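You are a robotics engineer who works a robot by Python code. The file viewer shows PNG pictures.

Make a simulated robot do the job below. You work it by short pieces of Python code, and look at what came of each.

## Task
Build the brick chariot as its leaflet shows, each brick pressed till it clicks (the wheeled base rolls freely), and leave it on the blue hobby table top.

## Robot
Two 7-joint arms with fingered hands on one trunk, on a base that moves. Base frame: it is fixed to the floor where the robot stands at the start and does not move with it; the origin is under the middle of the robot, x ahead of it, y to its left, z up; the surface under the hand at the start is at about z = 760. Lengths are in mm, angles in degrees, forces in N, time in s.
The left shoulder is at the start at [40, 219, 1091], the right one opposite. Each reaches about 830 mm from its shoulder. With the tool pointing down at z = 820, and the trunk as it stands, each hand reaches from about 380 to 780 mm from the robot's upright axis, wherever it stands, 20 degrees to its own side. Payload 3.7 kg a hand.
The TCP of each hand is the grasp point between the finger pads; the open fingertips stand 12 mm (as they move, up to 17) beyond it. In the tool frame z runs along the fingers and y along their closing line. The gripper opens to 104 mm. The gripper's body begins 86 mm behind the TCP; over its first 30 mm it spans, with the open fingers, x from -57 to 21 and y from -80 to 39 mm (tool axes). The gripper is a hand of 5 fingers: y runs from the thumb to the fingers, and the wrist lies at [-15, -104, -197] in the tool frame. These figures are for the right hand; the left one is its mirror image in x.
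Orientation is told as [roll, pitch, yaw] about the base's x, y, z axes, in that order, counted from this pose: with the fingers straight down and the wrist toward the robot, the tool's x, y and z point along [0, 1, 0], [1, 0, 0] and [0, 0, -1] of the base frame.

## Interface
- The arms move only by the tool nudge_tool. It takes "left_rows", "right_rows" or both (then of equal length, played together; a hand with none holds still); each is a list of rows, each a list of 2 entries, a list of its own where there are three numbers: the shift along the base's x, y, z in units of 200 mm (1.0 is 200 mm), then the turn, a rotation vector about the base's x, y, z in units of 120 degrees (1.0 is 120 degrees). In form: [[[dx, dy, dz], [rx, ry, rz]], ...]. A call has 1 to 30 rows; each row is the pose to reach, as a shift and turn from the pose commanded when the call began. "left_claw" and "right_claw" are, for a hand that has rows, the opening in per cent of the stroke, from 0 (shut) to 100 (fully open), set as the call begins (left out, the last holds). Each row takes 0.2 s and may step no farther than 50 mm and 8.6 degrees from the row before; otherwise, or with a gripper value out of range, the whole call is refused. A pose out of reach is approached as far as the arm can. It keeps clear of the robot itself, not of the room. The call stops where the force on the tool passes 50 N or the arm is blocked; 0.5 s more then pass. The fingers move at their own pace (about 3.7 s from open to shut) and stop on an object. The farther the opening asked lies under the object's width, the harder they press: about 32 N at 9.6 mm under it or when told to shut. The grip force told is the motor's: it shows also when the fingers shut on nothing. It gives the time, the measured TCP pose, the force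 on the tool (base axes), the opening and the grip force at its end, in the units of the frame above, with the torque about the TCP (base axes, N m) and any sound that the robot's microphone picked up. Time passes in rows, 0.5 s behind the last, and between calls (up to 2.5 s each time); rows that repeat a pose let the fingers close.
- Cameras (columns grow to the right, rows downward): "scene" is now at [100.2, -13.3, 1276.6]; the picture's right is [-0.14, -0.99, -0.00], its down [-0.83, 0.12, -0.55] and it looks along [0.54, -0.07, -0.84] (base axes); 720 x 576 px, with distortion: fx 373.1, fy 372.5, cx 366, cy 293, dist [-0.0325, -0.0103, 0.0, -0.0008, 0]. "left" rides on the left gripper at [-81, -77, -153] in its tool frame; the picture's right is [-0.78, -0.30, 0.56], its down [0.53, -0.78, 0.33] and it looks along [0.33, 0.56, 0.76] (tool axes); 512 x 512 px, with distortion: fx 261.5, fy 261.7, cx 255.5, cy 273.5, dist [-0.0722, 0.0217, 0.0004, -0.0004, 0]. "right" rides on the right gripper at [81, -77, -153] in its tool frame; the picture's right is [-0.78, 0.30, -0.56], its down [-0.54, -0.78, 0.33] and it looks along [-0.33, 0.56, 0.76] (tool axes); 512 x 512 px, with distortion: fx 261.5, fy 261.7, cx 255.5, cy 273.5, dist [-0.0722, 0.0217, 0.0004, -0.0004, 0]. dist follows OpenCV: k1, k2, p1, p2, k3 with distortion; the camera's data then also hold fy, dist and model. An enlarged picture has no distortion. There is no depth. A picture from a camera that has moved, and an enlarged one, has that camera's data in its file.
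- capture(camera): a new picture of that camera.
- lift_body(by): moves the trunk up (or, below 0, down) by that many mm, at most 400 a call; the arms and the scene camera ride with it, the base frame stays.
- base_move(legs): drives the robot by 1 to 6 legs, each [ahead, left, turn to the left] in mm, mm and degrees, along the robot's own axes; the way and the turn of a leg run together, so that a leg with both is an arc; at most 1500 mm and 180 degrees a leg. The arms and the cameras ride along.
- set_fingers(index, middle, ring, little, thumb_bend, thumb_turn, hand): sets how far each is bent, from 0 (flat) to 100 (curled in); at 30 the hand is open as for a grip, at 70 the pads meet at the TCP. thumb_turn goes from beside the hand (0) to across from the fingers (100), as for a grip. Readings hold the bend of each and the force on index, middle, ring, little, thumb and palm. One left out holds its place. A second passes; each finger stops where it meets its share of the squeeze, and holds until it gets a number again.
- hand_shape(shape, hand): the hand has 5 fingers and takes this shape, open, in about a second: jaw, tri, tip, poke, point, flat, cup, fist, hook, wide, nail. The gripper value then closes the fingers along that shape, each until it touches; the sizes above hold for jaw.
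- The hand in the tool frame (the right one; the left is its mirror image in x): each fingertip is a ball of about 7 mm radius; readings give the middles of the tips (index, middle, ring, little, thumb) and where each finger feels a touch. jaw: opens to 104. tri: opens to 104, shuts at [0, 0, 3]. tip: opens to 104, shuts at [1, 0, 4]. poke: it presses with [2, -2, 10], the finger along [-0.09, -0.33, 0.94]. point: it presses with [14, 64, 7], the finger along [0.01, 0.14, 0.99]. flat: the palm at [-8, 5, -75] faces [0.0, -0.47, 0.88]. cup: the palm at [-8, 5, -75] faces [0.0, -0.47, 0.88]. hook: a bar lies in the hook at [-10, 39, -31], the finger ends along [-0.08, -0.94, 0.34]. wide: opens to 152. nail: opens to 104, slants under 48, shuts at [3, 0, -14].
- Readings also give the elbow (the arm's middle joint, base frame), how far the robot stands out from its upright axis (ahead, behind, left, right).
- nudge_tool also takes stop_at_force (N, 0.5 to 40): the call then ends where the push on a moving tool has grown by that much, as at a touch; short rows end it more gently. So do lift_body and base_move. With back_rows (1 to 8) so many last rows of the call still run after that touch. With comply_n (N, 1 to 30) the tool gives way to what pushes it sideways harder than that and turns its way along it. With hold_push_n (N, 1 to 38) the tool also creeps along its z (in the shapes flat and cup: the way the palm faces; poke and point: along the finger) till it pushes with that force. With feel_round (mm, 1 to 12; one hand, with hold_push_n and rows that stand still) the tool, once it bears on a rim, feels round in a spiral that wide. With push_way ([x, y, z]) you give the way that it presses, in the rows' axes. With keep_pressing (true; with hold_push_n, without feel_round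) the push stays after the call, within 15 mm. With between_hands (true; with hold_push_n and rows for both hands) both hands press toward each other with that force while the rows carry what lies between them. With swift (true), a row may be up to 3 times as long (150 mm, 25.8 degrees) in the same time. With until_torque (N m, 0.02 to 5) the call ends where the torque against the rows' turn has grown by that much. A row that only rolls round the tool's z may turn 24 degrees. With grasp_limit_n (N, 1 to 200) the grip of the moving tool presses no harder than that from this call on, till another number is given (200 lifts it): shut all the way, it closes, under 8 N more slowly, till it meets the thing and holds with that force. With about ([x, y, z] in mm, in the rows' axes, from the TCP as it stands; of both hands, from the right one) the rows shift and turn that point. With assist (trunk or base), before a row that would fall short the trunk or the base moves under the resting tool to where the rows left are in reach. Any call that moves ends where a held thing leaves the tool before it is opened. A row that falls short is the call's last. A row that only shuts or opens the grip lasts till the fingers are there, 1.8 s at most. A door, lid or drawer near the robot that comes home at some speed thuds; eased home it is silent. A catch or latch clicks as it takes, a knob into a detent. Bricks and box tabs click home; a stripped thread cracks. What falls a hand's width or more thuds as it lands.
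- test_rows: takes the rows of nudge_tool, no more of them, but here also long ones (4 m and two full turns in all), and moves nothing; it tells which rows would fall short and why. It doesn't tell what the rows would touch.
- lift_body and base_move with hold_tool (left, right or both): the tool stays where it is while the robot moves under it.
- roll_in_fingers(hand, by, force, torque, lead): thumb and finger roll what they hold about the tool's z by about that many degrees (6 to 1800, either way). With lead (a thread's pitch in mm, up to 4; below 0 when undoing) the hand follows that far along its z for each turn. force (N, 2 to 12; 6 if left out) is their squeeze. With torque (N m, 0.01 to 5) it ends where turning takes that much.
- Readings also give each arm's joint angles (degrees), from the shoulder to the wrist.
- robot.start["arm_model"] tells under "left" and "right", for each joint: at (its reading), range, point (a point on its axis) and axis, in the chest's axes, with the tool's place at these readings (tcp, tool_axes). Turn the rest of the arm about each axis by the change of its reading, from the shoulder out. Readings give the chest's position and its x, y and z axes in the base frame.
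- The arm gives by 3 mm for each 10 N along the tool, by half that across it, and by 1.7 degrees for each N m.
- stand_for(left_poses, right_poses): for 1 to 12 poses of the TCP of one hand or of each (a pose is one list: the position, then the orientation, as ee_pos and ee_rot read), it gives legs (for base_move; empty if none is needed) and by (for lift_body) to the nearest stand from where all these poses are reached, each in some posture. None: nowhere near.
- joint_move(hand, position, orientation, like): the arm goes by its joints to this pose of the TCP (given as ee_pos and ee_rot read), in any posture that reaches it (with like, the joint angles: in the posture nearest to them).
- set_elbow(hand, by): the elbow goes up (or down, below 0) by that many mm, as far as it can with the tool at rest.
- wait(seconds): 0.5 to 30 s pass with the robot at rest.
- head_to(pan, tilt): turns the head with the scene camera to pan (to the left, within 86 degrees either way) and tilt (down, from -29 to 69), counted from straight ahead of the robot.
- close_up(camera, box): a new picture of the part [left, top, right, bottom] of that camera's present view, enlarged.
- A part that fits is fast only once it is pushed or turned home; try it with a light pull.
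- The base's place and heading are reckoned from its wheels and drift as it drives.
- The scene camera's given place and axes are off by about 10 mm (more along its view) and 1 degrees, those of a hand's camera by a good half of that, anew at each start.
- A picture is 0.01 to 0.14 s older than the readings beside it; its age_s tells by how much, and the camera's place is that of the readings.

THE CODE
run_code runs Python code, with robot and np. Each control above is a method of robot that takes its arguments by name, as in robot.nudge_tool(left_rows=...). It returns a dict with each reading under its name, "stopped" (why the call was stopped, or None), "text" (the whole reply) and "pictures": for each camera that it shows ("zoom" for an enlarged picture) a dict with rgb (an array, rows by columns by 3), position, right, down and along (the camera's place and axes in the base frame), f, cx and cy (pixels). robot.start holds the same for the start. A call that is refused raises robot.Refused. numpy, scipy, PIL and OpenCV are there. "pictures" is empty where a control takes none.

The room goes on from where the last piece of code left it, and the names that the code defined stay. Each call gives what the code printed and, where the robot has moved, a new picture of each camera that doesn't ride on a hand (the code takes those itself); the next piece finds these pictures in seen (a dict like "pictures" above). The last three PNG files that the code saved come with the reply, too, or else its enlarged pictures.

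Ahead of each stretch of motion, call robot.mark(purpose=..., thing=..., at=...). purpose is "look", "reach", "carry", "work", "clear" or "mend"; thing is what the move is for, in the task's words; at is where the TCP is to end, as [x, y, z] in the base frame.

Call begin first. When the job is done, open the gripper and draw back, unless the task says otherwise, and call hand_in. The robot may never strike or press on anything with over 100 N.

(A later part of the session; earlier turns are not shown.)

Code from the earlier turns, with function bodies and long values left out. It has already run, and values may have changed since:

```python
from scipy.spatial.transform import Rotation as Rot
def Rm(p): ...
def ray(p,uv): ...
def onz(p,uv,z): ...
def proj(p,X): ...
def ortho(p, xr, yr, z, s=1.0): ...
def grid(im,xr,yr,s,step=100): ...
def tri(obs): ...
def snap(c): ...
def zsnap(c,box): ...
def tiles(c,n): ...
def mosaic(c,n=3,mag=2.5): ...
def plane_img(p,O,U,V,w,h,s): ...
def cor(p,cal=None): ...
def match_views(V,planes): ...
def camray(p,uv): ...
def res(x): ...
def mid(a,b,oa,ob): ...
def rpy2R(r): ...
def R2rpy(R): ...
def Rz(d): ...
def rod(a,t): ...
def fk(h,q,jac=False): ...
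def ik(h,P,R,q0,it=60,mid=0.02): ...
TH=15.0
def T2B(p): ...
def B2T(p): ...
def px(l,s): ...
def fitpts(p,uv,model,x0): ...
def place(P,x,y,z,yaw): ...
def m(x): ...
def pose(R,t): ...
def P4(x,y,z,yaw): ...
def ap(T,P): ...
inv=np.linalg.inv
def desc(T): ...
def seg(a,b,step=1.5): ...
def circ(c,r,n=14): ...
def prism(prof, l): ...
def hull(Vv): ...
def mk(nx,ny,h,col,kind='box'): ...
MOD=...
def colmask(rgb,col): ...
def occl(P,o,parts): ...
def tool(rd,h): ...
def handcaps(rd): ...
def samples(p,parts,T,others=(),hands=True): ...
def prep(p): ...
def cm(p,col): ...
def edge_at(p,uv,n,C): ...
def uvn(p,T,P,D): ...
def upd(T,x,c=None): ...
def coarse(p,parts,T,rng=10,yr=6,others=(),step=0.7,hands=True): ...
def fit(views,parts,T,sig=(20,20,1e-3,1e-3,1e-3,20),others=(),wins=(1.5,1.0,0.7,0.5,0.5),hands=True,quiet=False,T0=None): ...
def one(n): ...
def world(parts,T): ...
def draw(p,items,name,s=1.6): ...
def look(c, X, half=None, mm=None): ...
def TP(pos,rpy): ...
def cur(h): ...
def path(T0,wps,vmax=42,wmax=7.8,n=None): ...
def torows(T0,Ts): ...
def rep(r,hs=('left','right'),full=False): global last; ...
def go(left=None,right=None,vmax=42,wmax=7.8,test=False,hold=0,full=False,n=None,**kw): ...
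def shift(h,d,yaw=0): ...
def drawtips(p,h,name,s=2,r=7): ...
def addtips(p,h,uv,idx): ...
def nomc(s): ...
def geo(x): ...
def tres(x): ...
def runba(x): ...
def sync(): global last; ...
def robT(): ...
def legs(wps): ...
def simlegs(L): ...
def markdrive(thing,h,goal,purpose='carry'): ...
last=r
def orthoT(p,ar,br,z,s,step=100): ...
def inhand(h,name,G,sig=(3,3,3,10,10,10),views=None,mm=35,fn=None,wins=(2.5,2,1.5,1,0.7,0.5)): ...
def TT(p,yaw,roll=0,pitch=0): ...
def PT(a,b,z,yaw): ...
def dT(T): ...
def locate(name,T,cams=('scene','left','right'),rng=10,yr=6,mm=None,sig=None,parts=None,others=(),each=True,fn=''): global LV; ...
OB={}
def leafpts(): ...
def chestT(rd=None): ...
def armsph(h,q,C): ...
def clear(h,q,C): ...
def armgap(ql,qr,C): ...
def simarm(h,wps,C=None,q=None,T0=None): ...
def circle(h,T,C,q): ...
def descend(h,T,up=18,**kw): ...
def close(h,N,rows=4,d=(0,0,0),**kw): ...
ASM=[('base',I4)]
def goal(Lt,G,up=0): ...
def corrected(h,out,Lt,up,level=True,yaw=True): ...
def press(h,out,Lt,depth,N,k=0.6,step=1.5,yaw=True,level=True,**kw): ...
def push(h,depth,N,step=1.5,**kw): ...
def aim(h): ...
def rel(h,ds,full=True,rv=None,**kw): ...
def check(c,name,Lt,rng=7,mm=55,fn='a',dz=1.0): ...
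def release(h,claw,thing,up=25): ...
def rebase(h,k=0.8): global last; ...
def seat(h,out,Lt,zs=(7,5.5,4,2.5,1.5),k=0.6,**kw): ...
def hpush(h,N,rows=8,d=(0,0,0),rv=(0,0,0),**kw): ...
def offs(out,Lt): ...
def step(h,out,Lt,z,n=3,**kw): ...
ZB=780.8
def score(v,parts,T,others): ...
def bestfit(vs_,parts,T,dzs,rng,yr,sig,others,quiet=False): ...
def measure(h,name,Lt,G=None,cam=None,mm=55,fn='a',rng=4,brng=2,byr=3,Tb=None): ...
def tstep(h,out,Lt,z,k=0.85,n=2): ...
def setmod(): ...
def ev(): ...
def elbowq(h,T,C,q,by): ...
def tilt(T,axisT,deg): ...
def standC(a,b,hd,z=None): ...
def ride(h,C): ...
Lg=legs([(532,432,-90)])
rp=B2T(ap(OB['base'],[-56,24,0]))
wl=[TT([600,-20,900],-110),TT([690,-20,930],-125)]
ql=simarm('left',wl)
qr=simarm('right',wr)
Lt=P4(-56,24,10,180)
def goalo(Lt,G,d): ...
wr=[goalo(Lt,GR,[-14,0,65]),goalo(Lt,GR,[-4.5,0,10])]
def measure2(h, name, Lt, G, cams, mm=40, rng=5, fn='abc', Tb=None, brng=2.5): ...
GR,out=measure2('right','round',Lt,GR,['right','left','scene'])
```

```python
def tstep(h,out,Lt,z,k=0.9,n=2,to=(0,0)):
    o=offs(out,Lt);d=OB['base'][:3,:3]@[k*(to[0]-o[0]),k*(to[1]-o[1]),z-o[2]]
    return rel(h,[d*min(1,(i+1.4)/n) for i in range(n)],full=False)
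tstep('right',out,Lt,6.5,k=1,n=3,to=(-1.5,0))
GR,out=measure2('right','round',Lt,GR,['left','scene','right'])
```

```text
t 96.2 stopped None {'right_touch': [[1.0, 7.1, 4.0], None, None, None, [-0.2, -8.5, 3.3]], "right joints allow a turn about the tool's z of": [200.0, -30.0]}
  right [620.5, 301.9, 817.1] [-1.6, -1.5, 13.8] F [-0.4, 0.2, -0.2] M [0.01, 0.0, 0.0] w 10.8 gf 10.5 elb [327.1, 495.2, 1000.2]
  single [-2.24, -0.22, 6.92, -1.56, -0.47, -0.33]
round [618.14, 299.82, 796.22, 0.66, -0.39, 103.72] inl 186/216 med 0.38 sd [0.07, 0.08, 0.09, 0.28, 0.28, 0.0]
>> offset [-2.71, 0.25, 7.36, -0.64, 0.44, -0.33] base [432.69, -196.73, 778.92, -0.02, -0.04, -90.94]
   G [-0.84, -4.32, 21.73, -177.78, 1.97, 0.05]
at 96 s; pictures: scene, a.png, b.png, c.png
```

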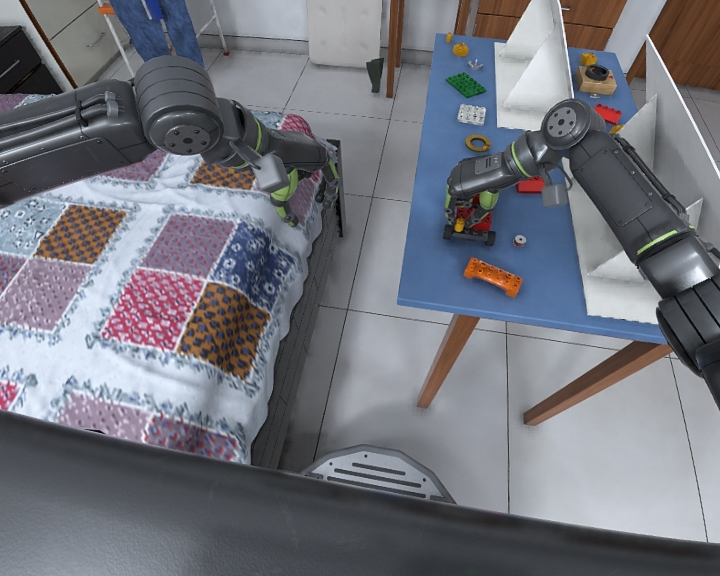

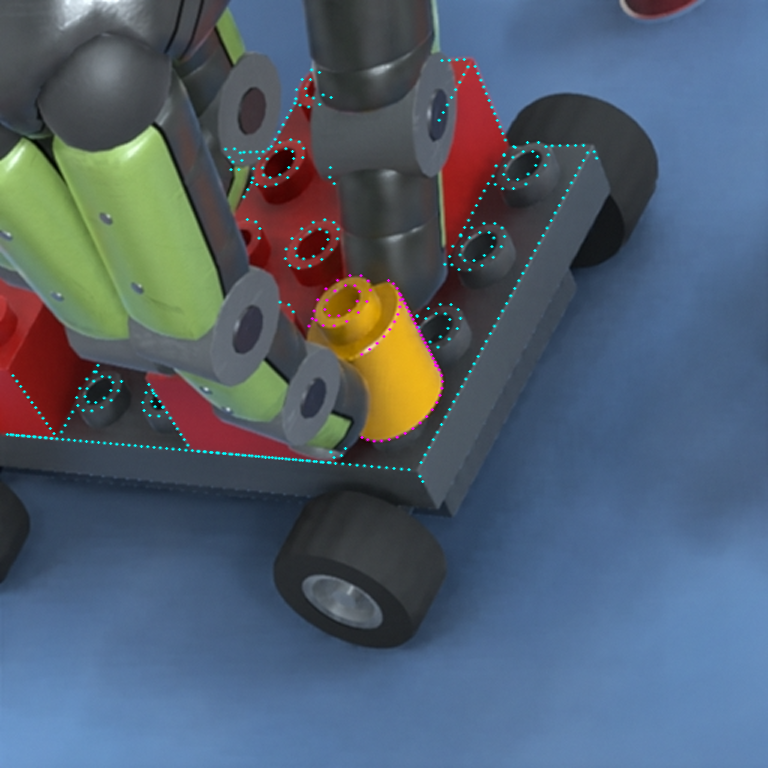

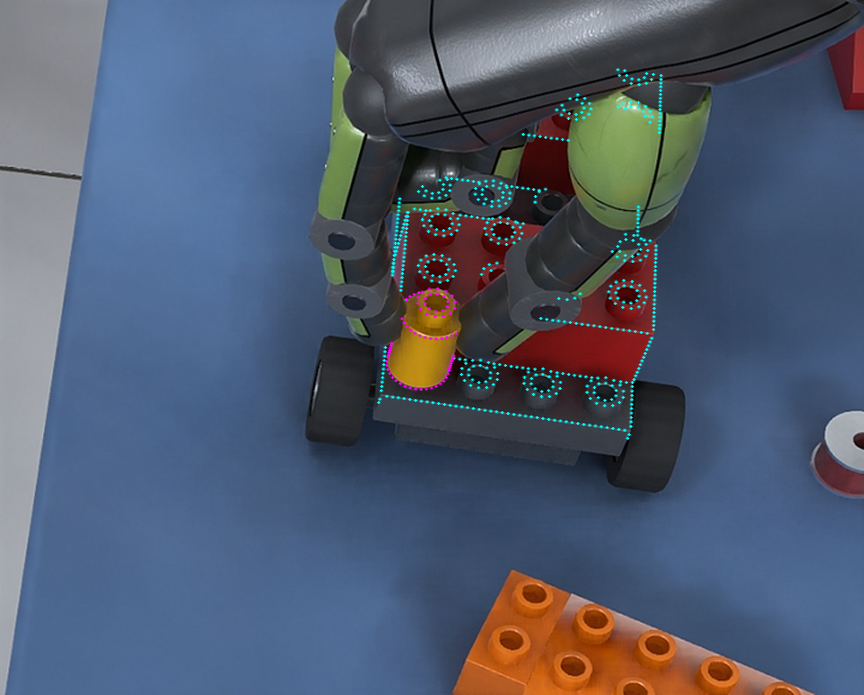

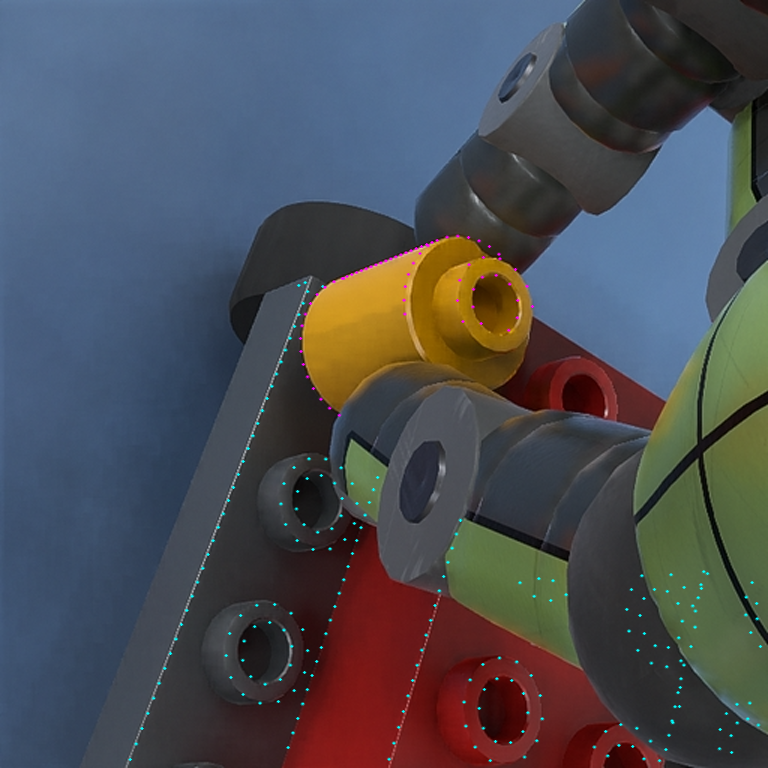

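```python
tstep('right',out,Lt,5.6,k=1,n=2,to=(-0.15,0))
GR,out=measure2('right','round',Lt,GR,['left','scene','right'],fn='ab')
```

```text
t 97.1 stopped None {'right_touch': [[0.2, 7.5, 3.2], None, None, None, [-1.4, -7.4, 1.2]], "right joints allow a turn about the tool's z of": [190.0, -30.0]}
  right [622.8, 297.8, 814.7] [-1.7, -1.5, 13.8] F [0.8, -0.5, 0.6] M [-0.02, 0.0, 0.0] w 11.3 gf 9.6 elb [330.1, 491.7, 999.9]
  single [-0.55, -0.78, 4.35, -3.06, -1.02, -0.28]
round [619.03, 295.62, 794.48, 1.84, -0.01, 103.79] inl 179/211 med 0.35 sd [0.07, 0.07, 0.09, 0.26, 0.28, 0.0]
>> offset [-1.67, 0.3, 5.62, -1.88, 0.02, -0.29] base [432.49, -199.98, 778.85, 0.05, -0.01, -90.92]
   G [-2.02, -3.06, 20.28, -176.63, 1.65, 0.04]
at 97 s; pictures: scene, a.png, b.png
```

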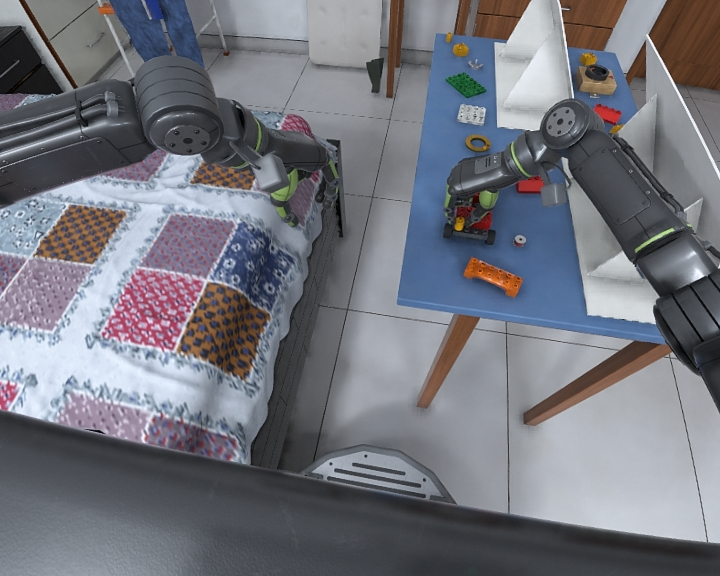

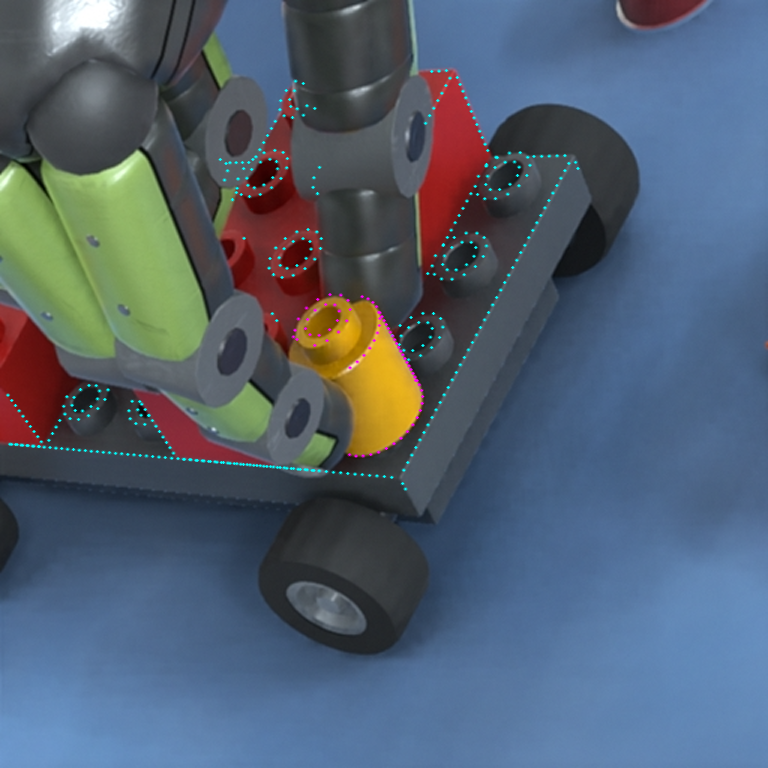

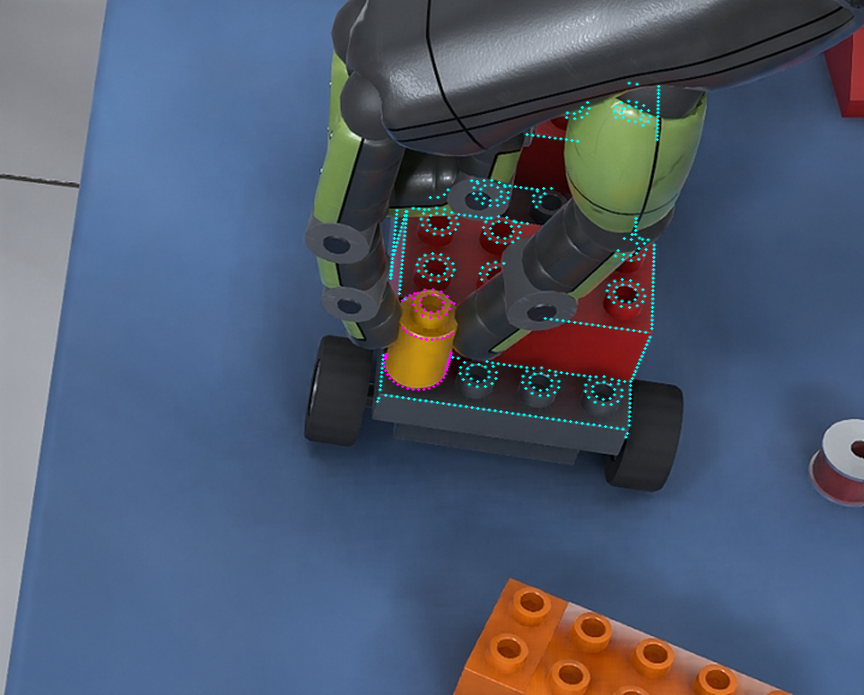

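```python
print(last['right_fingertips'],last['right_finger forces'])
A_,Tb,v=out[0];o=offs(out,Lt);Rb=OB['base'][:3,:3]
c=ap(cur('right'),[0.2,-0.8,21]);D=Rz(-8)@Rot.from_rotvec(Rb@np.radians([1.0,0,0])).as_matrix();T0=cur('right')
Tn=pose(D@T0[:3,:3],c+D@(T0[:3,3]-c)+Rb@[0.9,-0.3,0.2])
r=go(right=Tn,n=4,full=True);sync()
GR,out=measure2('right','round',Lt,GR,['left','scene','right'],fn='ab')
```

```text
[[0.5, 10.0, 3.8], [-7.6, -1.8, -58.2], [-25.3, -4.0, -66.4], [-37.8, -5.2, -71.3], [-0.9, -13.7, 1.6]] [9.4, 0.1, 0.1, 0.1, 9.5, 0.1]
t 98.3 stopped None {'right_touch': [[1.3, 7.0, 3.4], None, None, None, [0.1, -9.3, 2.6]], "right joints allow a turn about the tool's z of": [190.0, -40.0]}
  right [621.1, 296.6, 815.7] [-1.6, -2.3, 6.2] F [-0.4, 1.1, 0.0] M [0.01, -0.04, -0.01] w 11.3 gf 10.4 elb [311.4, 500.4, 990.8]
    tips [[0.5, 10.0, 3.8], [-7.6, -1.8, -58.2], [-25.3, -4.0, -66.4], [-37.8, -5.2, -71.3], [-0.9, -13.7, 1.6]] ff [9.2, 0.0, 0.0, 0.0, 9.3, 0.1] q [55.7, 20.6, -49.8, 63.7, 80.7, -71.0, -55.9]
  single [-2.85, 0.84, 7.0, -0.02, 1.89, -8.16]
round [618.89, 295.43, 794.48, 0.89, 0.59, 95.94] inl 208/227 med 0.32 sd [0.06, 0.06, 0.08, 0.23, 0.23, 0.0]
>> offset [-1.8, 0.02, 5.77, -0.78, -0.34, -8.18] base [432.55, -200.34, 779.0, -0.14, -0.23, -90.89]
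   G [-0.76, -3.31, 22.02, -176.6, 0.87, -0.0]
at 98 s; pictures: scene, a.png, b.png
```

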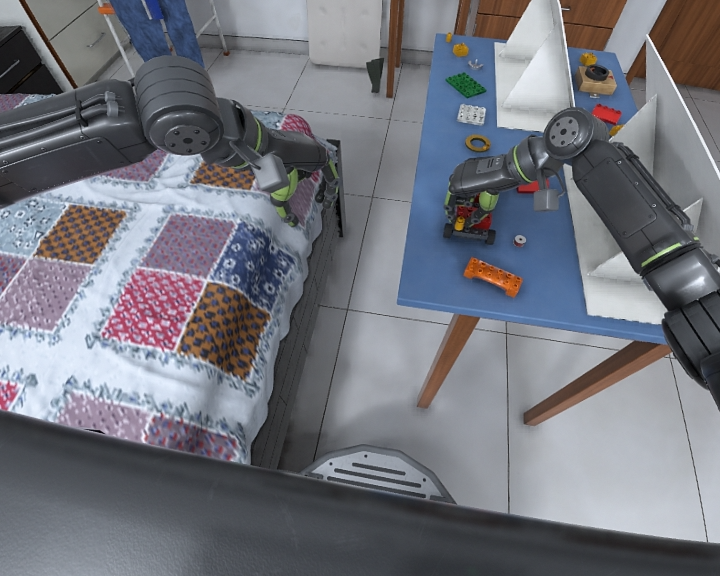

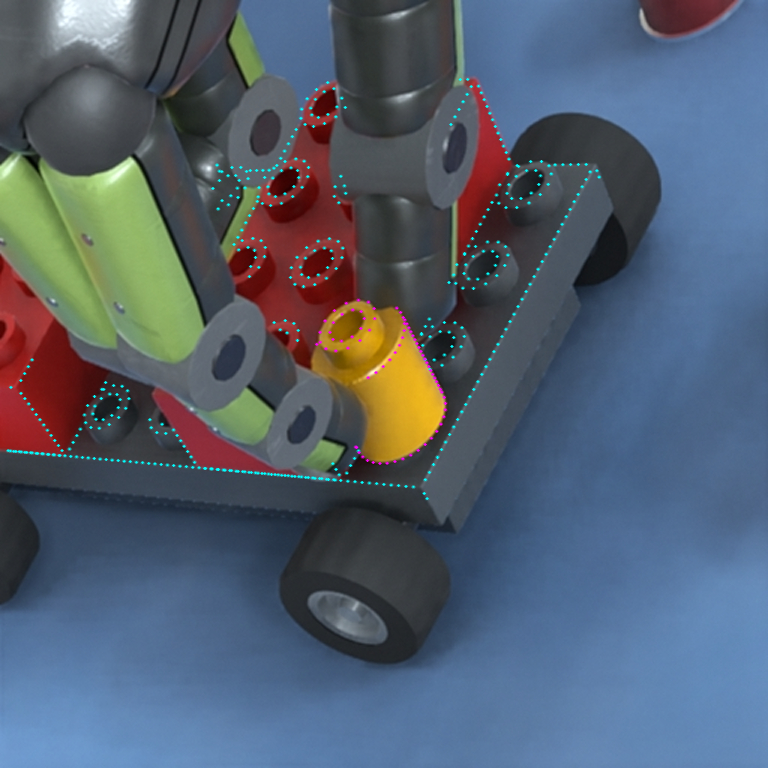

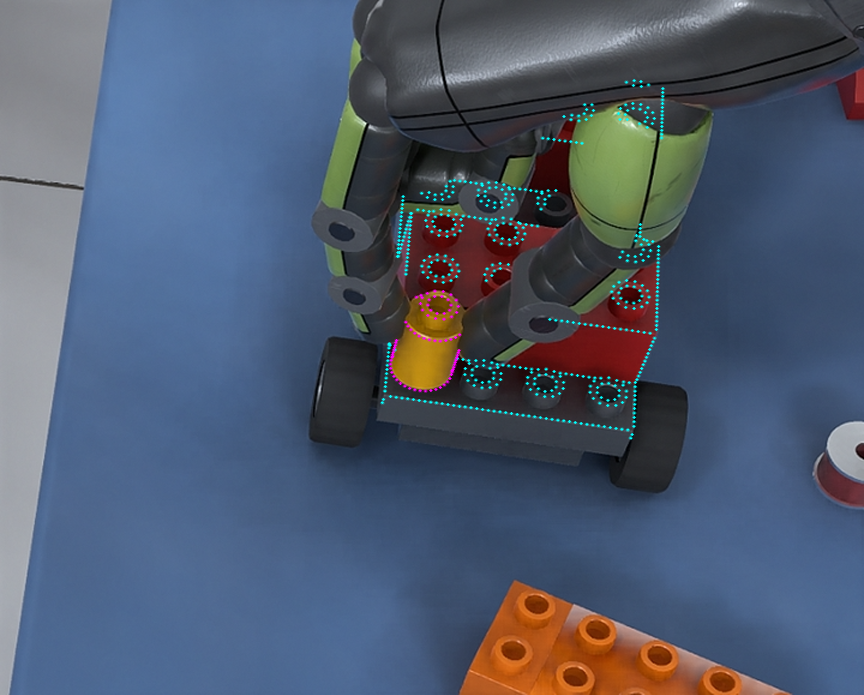

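```python
def tstep(h,out,Lt,z,k=1.0,n=4,to=(0,0)):
    o=offs(out,Lt);d=OB['base'][:3,:3]@[k*(to[0]-o[0]),k*(to[1]-o[1]),z-o[2]]
    return rel(h,[d*np.sin(np.pi/2*(i+1)/n) for i in range(n)],full=False)
tstep('right',out,Lt,5.7,n=5,to=(-0.1,0))
GR,out=measure2('right','round',Lt,GR,['left','scene','right'],fn='ab')
```

```text
t 99.4 stopped None {'right_touch': [[0.8, 7.2, 4.4], None, None, None, [-0.3, -8.3, 3.0]], "right joints allow a turn about the tool's z of": [190.0, -40.0]}
  right [621.2, 295.8, 816.4] [-1.6, -2.4, 6.1] F [-0.6, -0.1, 0.0] M [-0.01, -0.01, 0.0] w 11.4 gf 10.5 elb [320.0, 498.2, 992.9]
  single [0.79, -1.22, 4.44, -1.36, -0.42, -7.94]
round [619.33, 293.65, 794.32, 0.61, 0.31, 96.1] inl 193/212 med 0.34 sd [0.07, 0.07, 0.08, 0.24, 0.24, 0.0]
>> offset [-0.1, -0.21, 5.4, -0.48, -0.13, -7.95] base [432.7, -200.42, 779.14, -0.15, -0.16, -90.95]
   G [-2.07, -3.09, 20.82, -176.92, 1.25, 0.02]
at 99 s; pictures: scene, a.png, b.png
```

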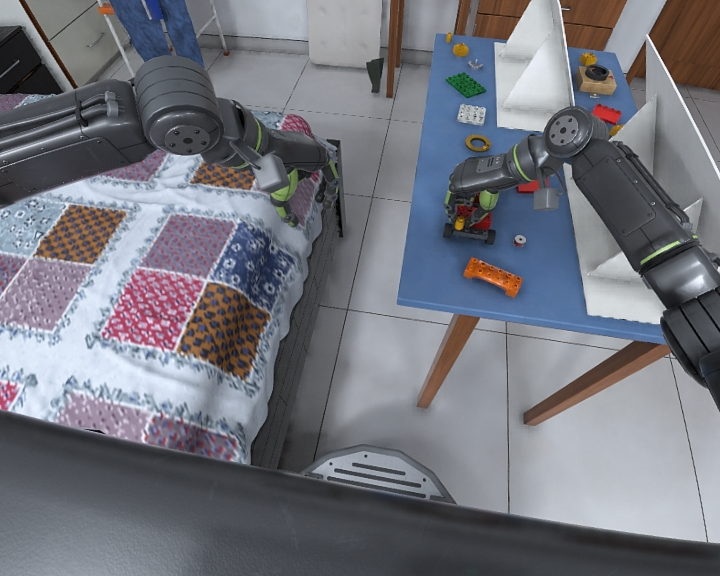

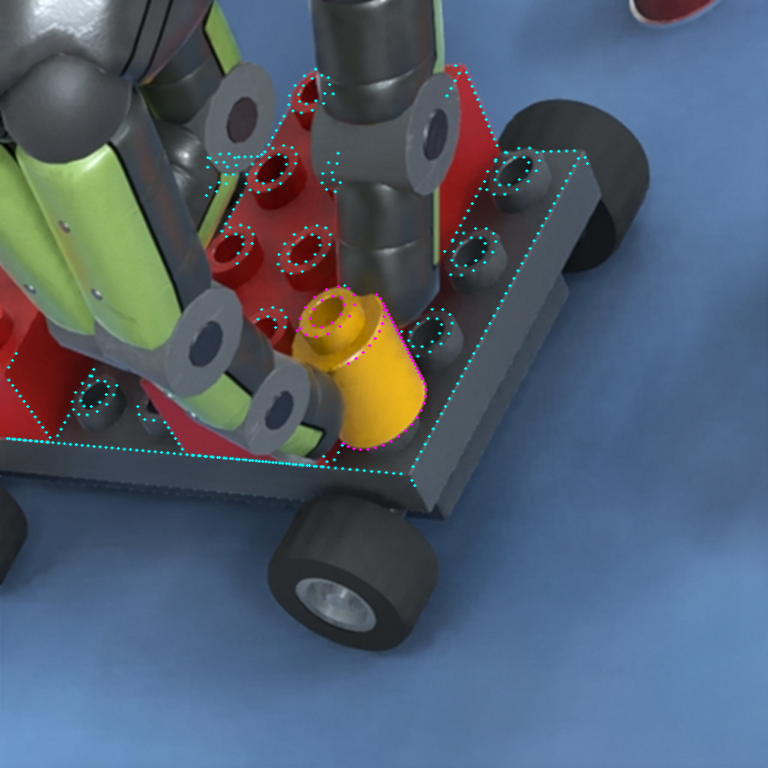

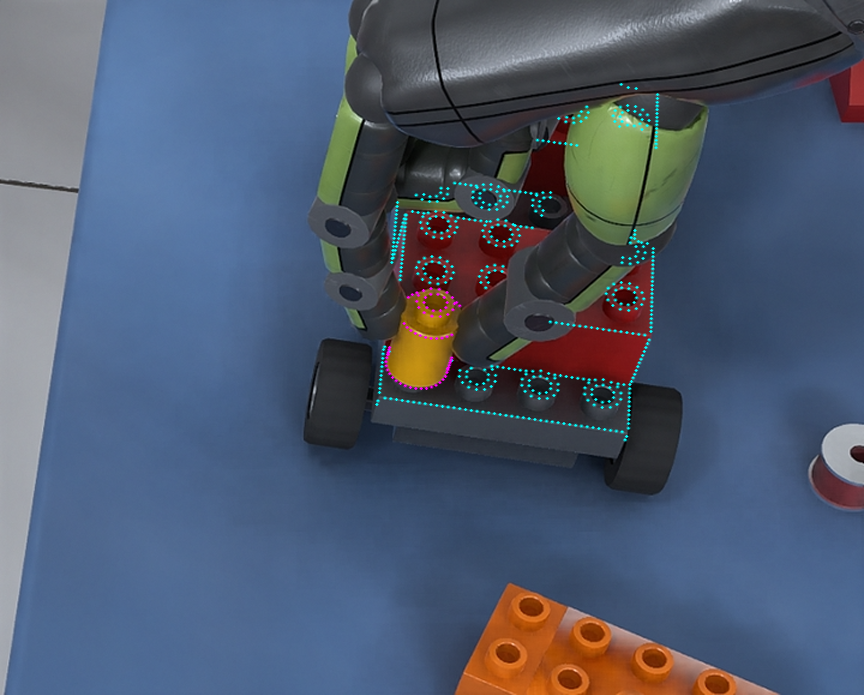

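```python
robot.mark(purpose="work",thing="round brick",at=(cur('right')[:3,3]-[0,0,5.4]).round(1).tolist())
Rb=OB['base'][:3,:3]
r=rel('right',[Rb@[0,0.15,-z] for z in (1,2,3,4,5,5,5)])
GR,out=measure2('right','round',Lt,GR,['left','scene','right'],fn='ab')
```

```text
t 100.9 stopped None {'left_mean force': [-0.36, -0.01, -0.32], 'right_mean force': [-0.23, 0.19, 2.62], 'right_touch': [[0.7, 6.7, 3.8], None, None, None, [-0.7, -9.0, 2.5]], "right joints allow a turn about the tool's z of": [190.0, -40.0]}
  right [622.2, 296.9, 813.1] [-1.5, -2.4, 6.1] F [-1.0, -0.4, 3.4] M [0.01, 0.01, 0.02] w 11.8 gf 9.9 elb [317.2, 497.6, 989.4]
    tips [[0.5, 10.0, 3.8], [-7.6, -1.8, -58.2], [-25.3, -4.0, -66.4], [-37.8, -5.2, -71.3], [0.2, -14.3, 1.8]] ff [9.6, 0.1, 0.0, 0.0, 10.0, 0.0] q [55.8, 20.1, -49.8, 62.4, 80.7, -70.8, -56.8]
  single [-0.18, -0.05, 3.17, -1.75, -0.19, -8.03]
round [619.63, 294.18, 791.8, 0.48, -0.09, 96.0] inl 192/223 med 0.39 sd [0.07, 0.07, 0.09, 0.26, 0.27, 0.0]
>> offset [-0.24, 0.24, 3.06, -0.47, 0.27, -8.03] base [432.72, -200.11, 778.92, -0.03, -0.18, -90.96]
   G [-1.09, -1.9, 21.77, -177.02, 1.68, 0.03]
at 101 s; pictures: scene, a.png, b.png
```

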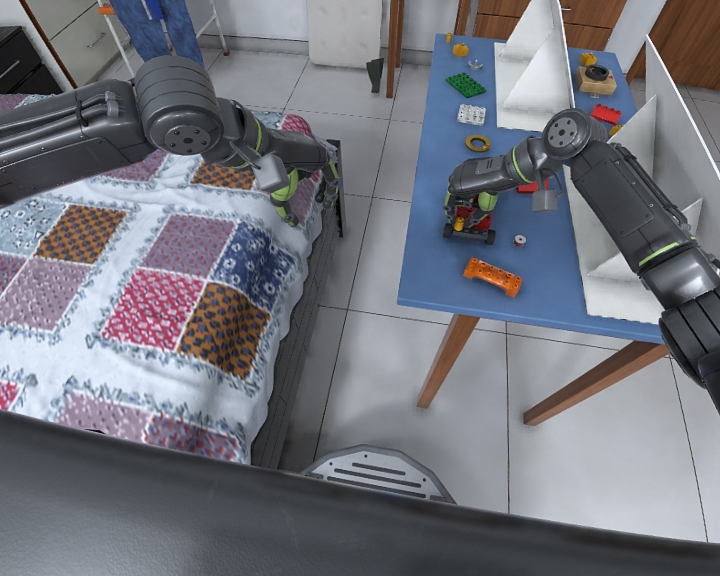

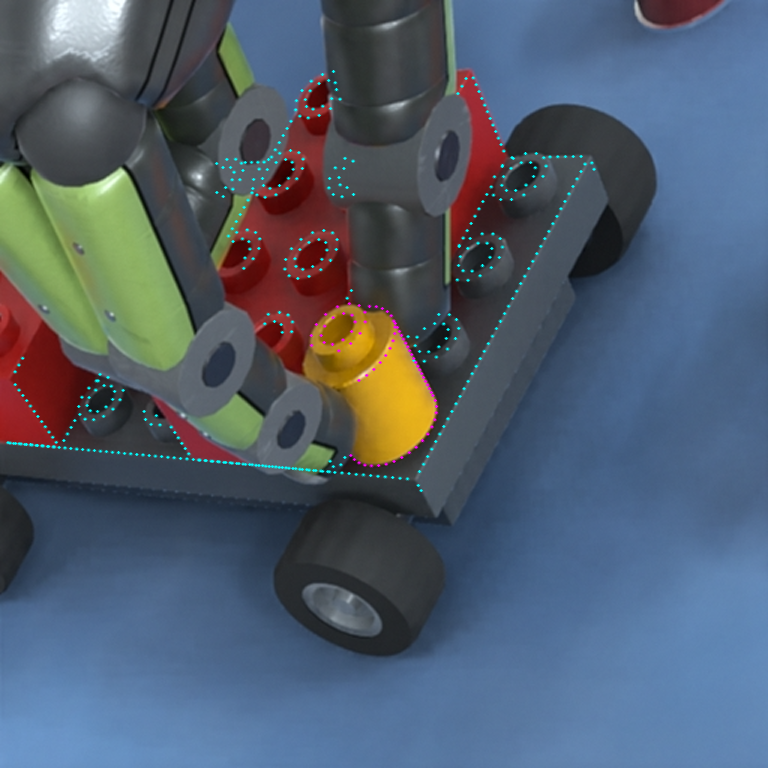

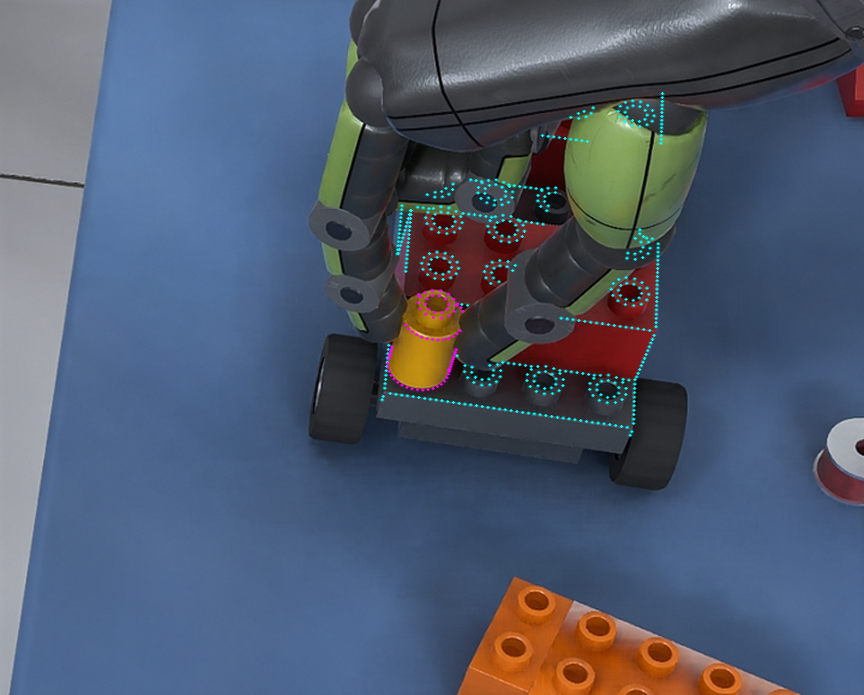

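```python
r=rel('right',[(0,0,-z) for z in (1,2,3,4,4,4)],grasp_limit_n=13)
GR,out=measure2('right','round',Lt,GR,['left','scene','right'],fn='ab')
```

```text
t 102.2 stopped None {'left_mean force': [0.05, -0.23, -0.2], 'right_mean force': [-1.07, -0.54, 5.93], 'right_touch': [[0.5, 7.3, 3.7], None, None, None, [1.0, -9.4, 1.7]], "right joints allow a turn about the tool's z of": [180.0, -30.0]}
  right [623.6, 294.8, 808.2] [-1.6, -2.5, 6.1] F [-1.0, -1.0, 6.8] M [-0.03, 0.01, -0.01] w 11.4 gf 12.6 elb [320.2, 498.3, 990.4]
    tips [[2.4, 11.6, 4.0], [-7.6, -1.8, -58.2], [-25.3, -4.0, -66.4], [-37.8, -5.2, -71.3], [1.1, -13.8, 2.0]] ff [12.1, 0.0, 0.1, 0.0, 13.4, 0.0] q [55.7, 19.8, -49.7, 61.6, 80.7, -70.5, -57.3]
  single [0.25, -0.47, -0.33, -1.79, 0.05, -8.01]
round [619.76, 293.5, 789.2, 1.19, 0.62, 95.99] inl 199/218 med 0.34 sd [0.07, 0.07, 0.08, 0.23, 0.25, 0.0]
>> offset [-0.17, 0.22, 0.39, -1.06, -0.42, -8.02] base [432.64, -200.71, 779.05, -0.16, -0.17, -90.99]
   G [-1.69, -2.11, 20.39, -176.23, 1.05, 0.01]
at 102 s; pictures: scene, a.png, b.png
```

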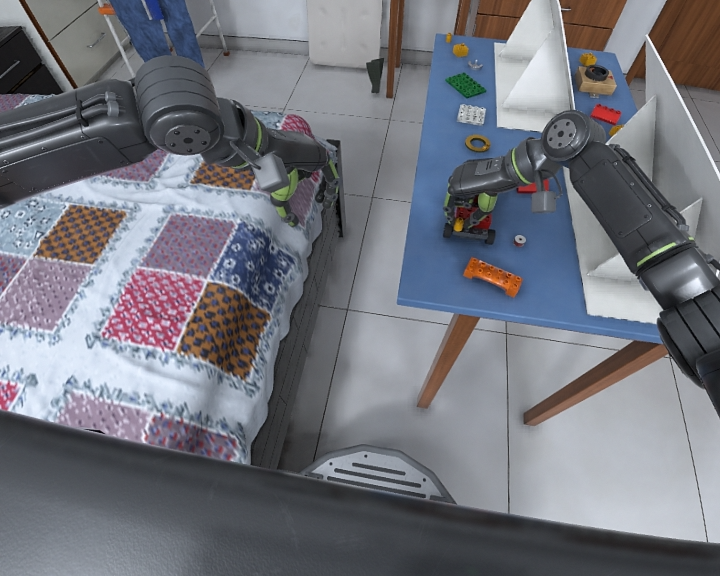

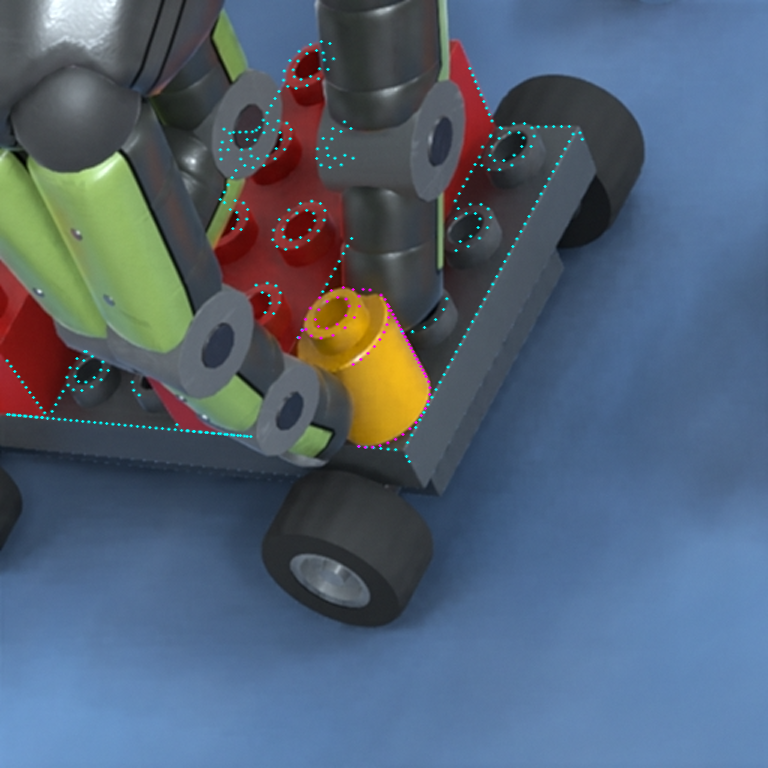

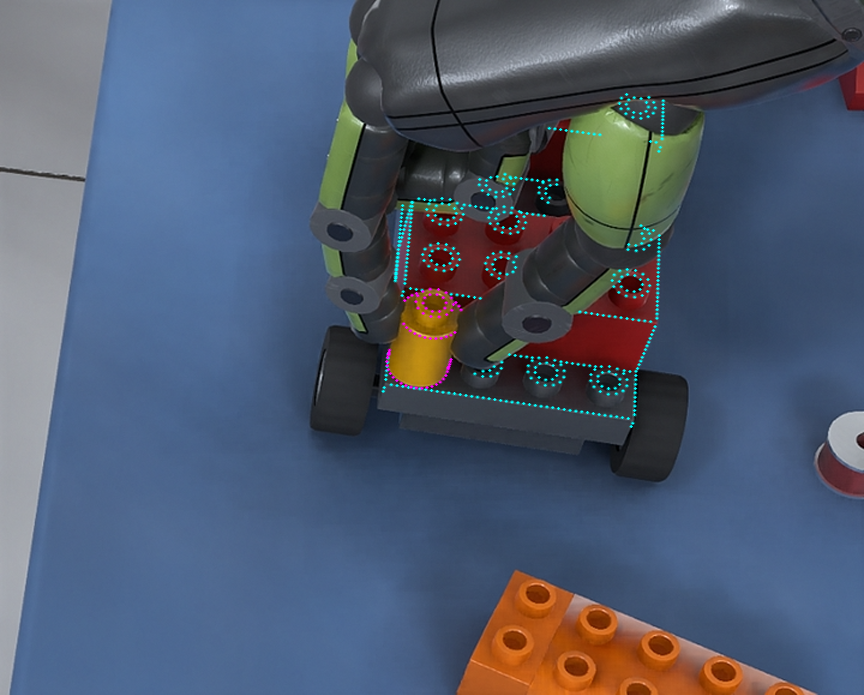

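```python
r=rel('right',[(0,0,-z) for z in (0.8,1.5,2,2,2)])
GR,out=measure2('right','round',Lt,GR,['left','scene','right'],fn='ab')
```

```text
t 103.4 stopped None {'left_mean force': [0.08, 0.17, 0.15], 'right_mean force': [-1.76, -0.35, 8.08], 'right_touch': [[0.8, 6.6, 4.0], None, None, None, [1.1, -10.0, 2.7]], "right joints allow a turn about the tool's z of": [180.0, -30.0], 'heard': 'click'}
  right [623.7, 295.3, 807.8] [-1.8, -2.5, 6.1] F [-1.5, -1.0, 9.1] M [-0.02, -0.01, -0.03] w 11.8 gf 13.2 elb [315.5, 496.5, 992.8]
    tips [[2.4, 11.6, 4.0], [-7.6, -1.8, -58.2], [-25.3, -4.0, -66.4], [-37.8, -5.2, -71.3], [1.1, -13.8, 2.0]] ff [11.9, 0.0, 0.0, 0.1, 13.9, 0.0] q [56.4, 20.4, -51.5, 61.9, 82.1, -69.5, -57.1]
  single [0.22, -0.35, -0.34, -0.84, -0.08, -8.03]
round [619.68, 294.22, 788.41, 0.36, 1.18, 95.96] inl 200/223 med 0.36 sd [0.07, 0.07, 0.08, 0.25, 0.25, 0.0]
>> offset [-0.17, 0.23, 0.24, -0.23, -0.61, -8.04] base [432.71, -200.06, 778.8, -0.22, -0.55, -91.0]
   G [-0.83, -3.19, 20.09, -176.86, 0.43, -0.01]
at 104 s; pictures: scene, a.png, b.png
```

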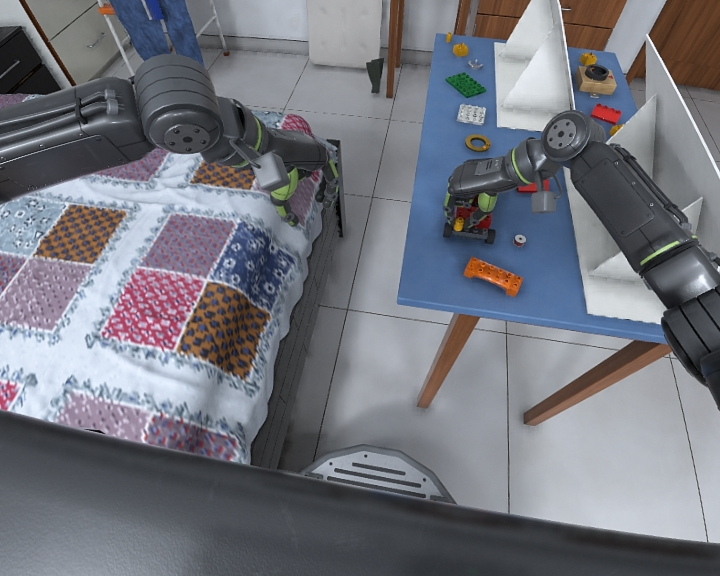

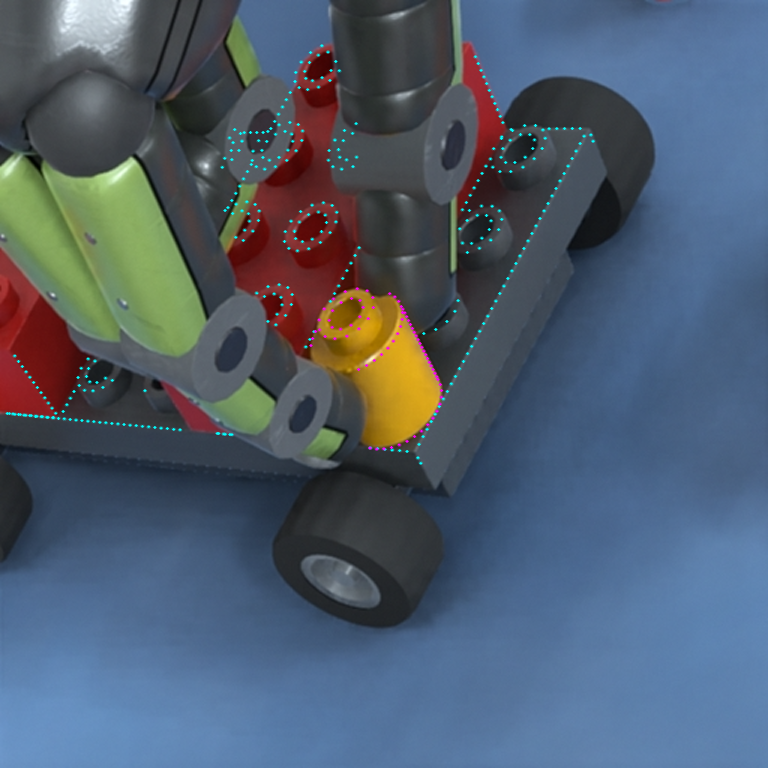

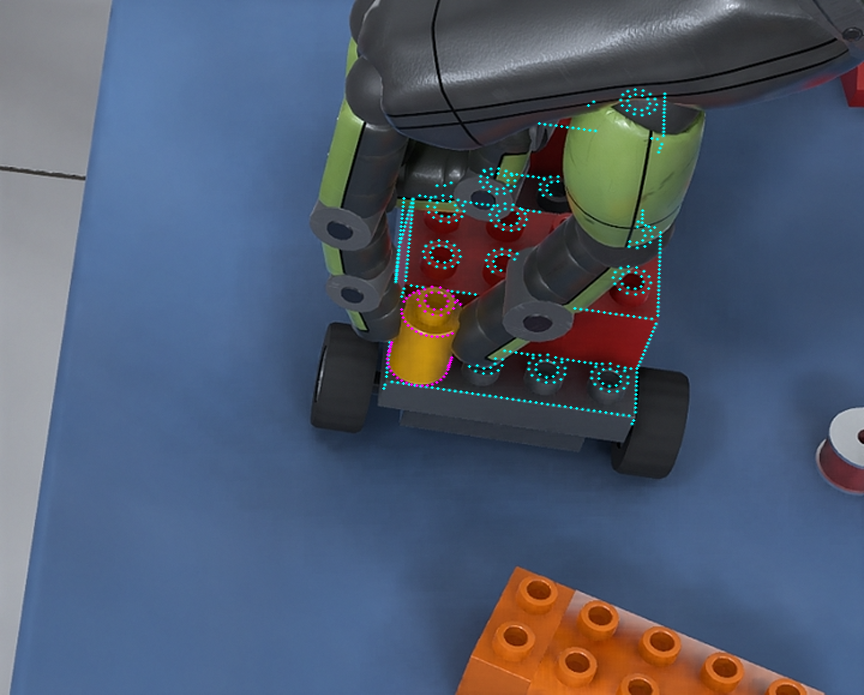

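```python
ASM.append(('round',Lt))
release('right',24,'round brick',up=35)
Q0={'left':[60,40,-50,100,60,-80,30],'right':[60,40,-50,100,60,-80,30]}
for stand in((600,-1230,90),(640,-1200,100),(680,-1180,110),(720,-1180,120),(760,-1150,130)):
  for z in(1130,):
    C=standC(*stand,z);print(stand,z,'leg',np.hypot(stand[0]-405,stand[1]+915).round())
    for h,tg in(('right',TT([452,-677,771],128.6)),('right',TT([452,-677,771],218.6)),('left',TT([507,-919,779],stand[2]-50))):
        P,R,_=fk(h,Q0[h]);U=tg.copy();U[2,3]+=200;q=ik(h,(inv(C)@U)[:3,3],(inv(C)@U)[:3,:3],Q0[h],200)[0];simarm(h,tg,C,q,U)
```

```text
aim - measured [ 0.4 -0.3 -4.4]
t 104.3 stopped None {'right_touch': [[2.0, 6.8, 3.9], None, None, None, [0.7, -8.5, 3.2]], "right joints allow a turn about the tool's z of": [190.0, -40.0]}
  right [622.6, 296.2, 809.8] [-1.5, -2.4, 6.3] F [-0.3, -0.4, 0.7] M [-0.01, -0.02, -0.01] w 11.4 gf 12.7 elb [316.8, 497.3, 992.3]
t 106.3 stopped None {"right joints allow a turn about the tool's z of": [190.0, -40.0]}
  right [622.4, 297.0, 846.7] [-1.6, -2.4, 6.2] F [1.1, 0.5, 0.0] M [-0.04, 0.0, -0.01] w 25.7 gf 0.1 elb [312.5, 490.8, 1004.5]
(600, -1230, 90) 1130 leg 370.0
right err 0 clear 71 elbowT [ 770. -917.  979.] q [ 60.  -5. -72.  58.  40. -56.  24.]
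right err 46 clear 68 elbowT [ 685. -914. 1052.] q [  74.  -21.  -90.    9.  119.  -74. -106.]
left err 12 clear 11 elbowT [  168. -1112.   907.] q [ 16.  44. -46. 135.  35. -71.  14.]
(640, -1200, 100) 1130 leg 369.0
right err 0 clear 71 elbowT [ 802. -857.  967.] q [ 58.   4. -72.  72.  33. -62.  38.]
right err 18 clear 58 elbowT [ 688. -863. 1048.] q [  72.  -17.  -68.    8.   98.  -78. -101.]
left err 18 clear 23 elbowT [  224. -1175.   878.] q [ 10.  38. -41. 137.  32. -76.  10.]
(680, -1180, 110) 1130 leg 382.0
right err 0 clear 71 elbowT [ 817. -807.  961.] q [ 56.  10. -71.  79.  29. -67.  48.]
right err 0 clear 57 elbowT [ 720. -812. 1024.] q [ 68.  -7. -59.  22.  89. -79. -89.]
left err 13 clear 57 elbowT [  246. -1205.   895.] q [ 17.  41. -49. 136.  31. -73.  16.]
(720, -1180, 120) 1130 leg 412.0
right err 0 clear 71 elbowT [ 821. -778.  962.] q [ 55.  16. -69.  81.  27. -70.  53.]
right err 0 clear 57 elbowT [ 753. -781. 1005.] q [ 65.   5. -57.  35.  88. -76. -80.]
left err 0 clear 97 elbowT [  258. -1224.   938.] q [ 37.  43. -68. 130.  34. -67.  28.]
(760, -1150, 130) 1130 leg 426.0
right err 0 clear 71 elbowT [ 821. -726.  960.] q [ 54.  22. -68.  88.  24. -75.  62.]
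right err 0 clear 57 elbowT [ 790. -724.  981.] q [ 59.  17. -56.  55.  86. -73. -66.]
left err 0 clear 108 elbowT [  314. -1262.   937.] q [ 38.  41. -68. 128.  34. -67.  28.]
at 106 s; pictures: scene
```

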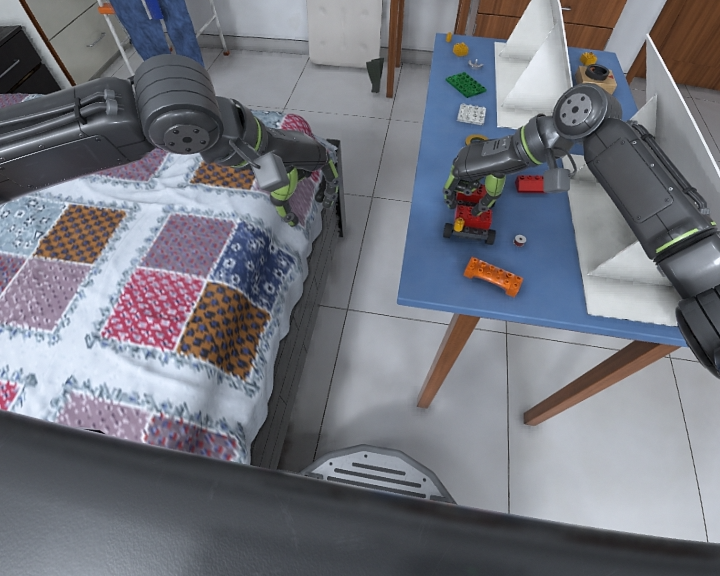

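```python
def RR(p,yaw):
    c=robT();return TT(Rz(c[2])@np.array(p,float)+[c[0],c[1],0],yaw+c[2])
wr=[TT([455,-110,940],-15),TT([400,-10,1070],-42),RR([400,-190,1120],35)];wl=[RR([400,190,1120],-35)]
qr=simarm('right',wr);ql=simarm('left',wl);print(armgap(ql,qr,chestT()))
robot.mark(purpose="clear",thing="round brick",at=wr[-1][:3,3].round().tolist())
r=go(left=wl,right=wr);sync()
OB['base']=locate('base',OB['base'],cams=('scene',),parts=ASM,fn='a')
def simdrive(L):
    simlegs(L);c=robT();mc=1e9;lo=np.array([1e9]*2);hi=-lo
    for l in L:
        for i in range(20):
            c=c+np.r_[(Rz(c[2]+l[2]/40)@[l[0]/20,l[1]/20,0])[:2],l[2]/20];C=standC(*c)
            for h in('left','right'):
                mc=min(mc,clear(h,last[h+'_joint angles'],C));S=B2T(armsph(h,last[h+'_joint angles'],C)[:,:3]);lo=np.minimum(lo,S[:,:2].min(0));hi=np.maximum(hi,S[:,:2].max(0))
    print('arms clear',round(mc),'extent',lo.round(),hi.round())
Lg=legs([(80,370,-90),(-370,-80,0),(-370,-880,0),(80,-1330,90),(560,-1330,90)]);simdrive(Lg)
```

```text
right err 0 clear 41 elbowT [  73.  187. 1119.] q [  76.   52.  -35.  122.   87. -100.   28.]
left err 0 clear 470 elbowT [1028.  230. 1183.] q [ 99.  62. -64. 122.  95. -83.  28.]
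278.8094649814857
t 109.1 stopped None {"left joints allow a turn about the tool's z of": [180.0, -170.0], "right joints allow a turn about the tool's z of": [170.0, -180.0]}
  left [832.2, 530.6, 1122.9] [-0.2, 0.2, -110.0] F [-1.1, -0.2, -0.2] M [0.0, 0.02, -0.01] w 41.7 gf 0.0 elb [1069.5, 803.8, 1185.0]
  right [467.8, 430.1, 1122.0] [0.0, 0.1, -40.0] F [0.9, 0.6, 0.0] M [-0.01, 0.01, -0.03] w 25.6 gf 0.1 elb [165.0, 510.2, 1119.7]
round [610.79, 237.49, 780.8, -0.0, -0.0, -76.28] inl 1047/1184 med 0.34 sd [0.02, 0.03, 0.0, 0.0, 0.0, 0.03]
   in T [434.68, -196.72, 780.8, -0.0, -0.0, -91.28]
legs [[59.7, -454.8, -0.1], [-0.0, -706.9, 90.0], [0.0, -800.0, 0.0], [0.0, -706.9, 90.0], [0.0, -480.0, 0.0]] min to table legs [400. 400. 481. 427.] to top 337.0 a -370.0 560.0 b -1330.0 429.0
arms clear 81 extent [ -475. -1382.] [1017.  474.]
at 109 s; pictures: scene, a.png
```

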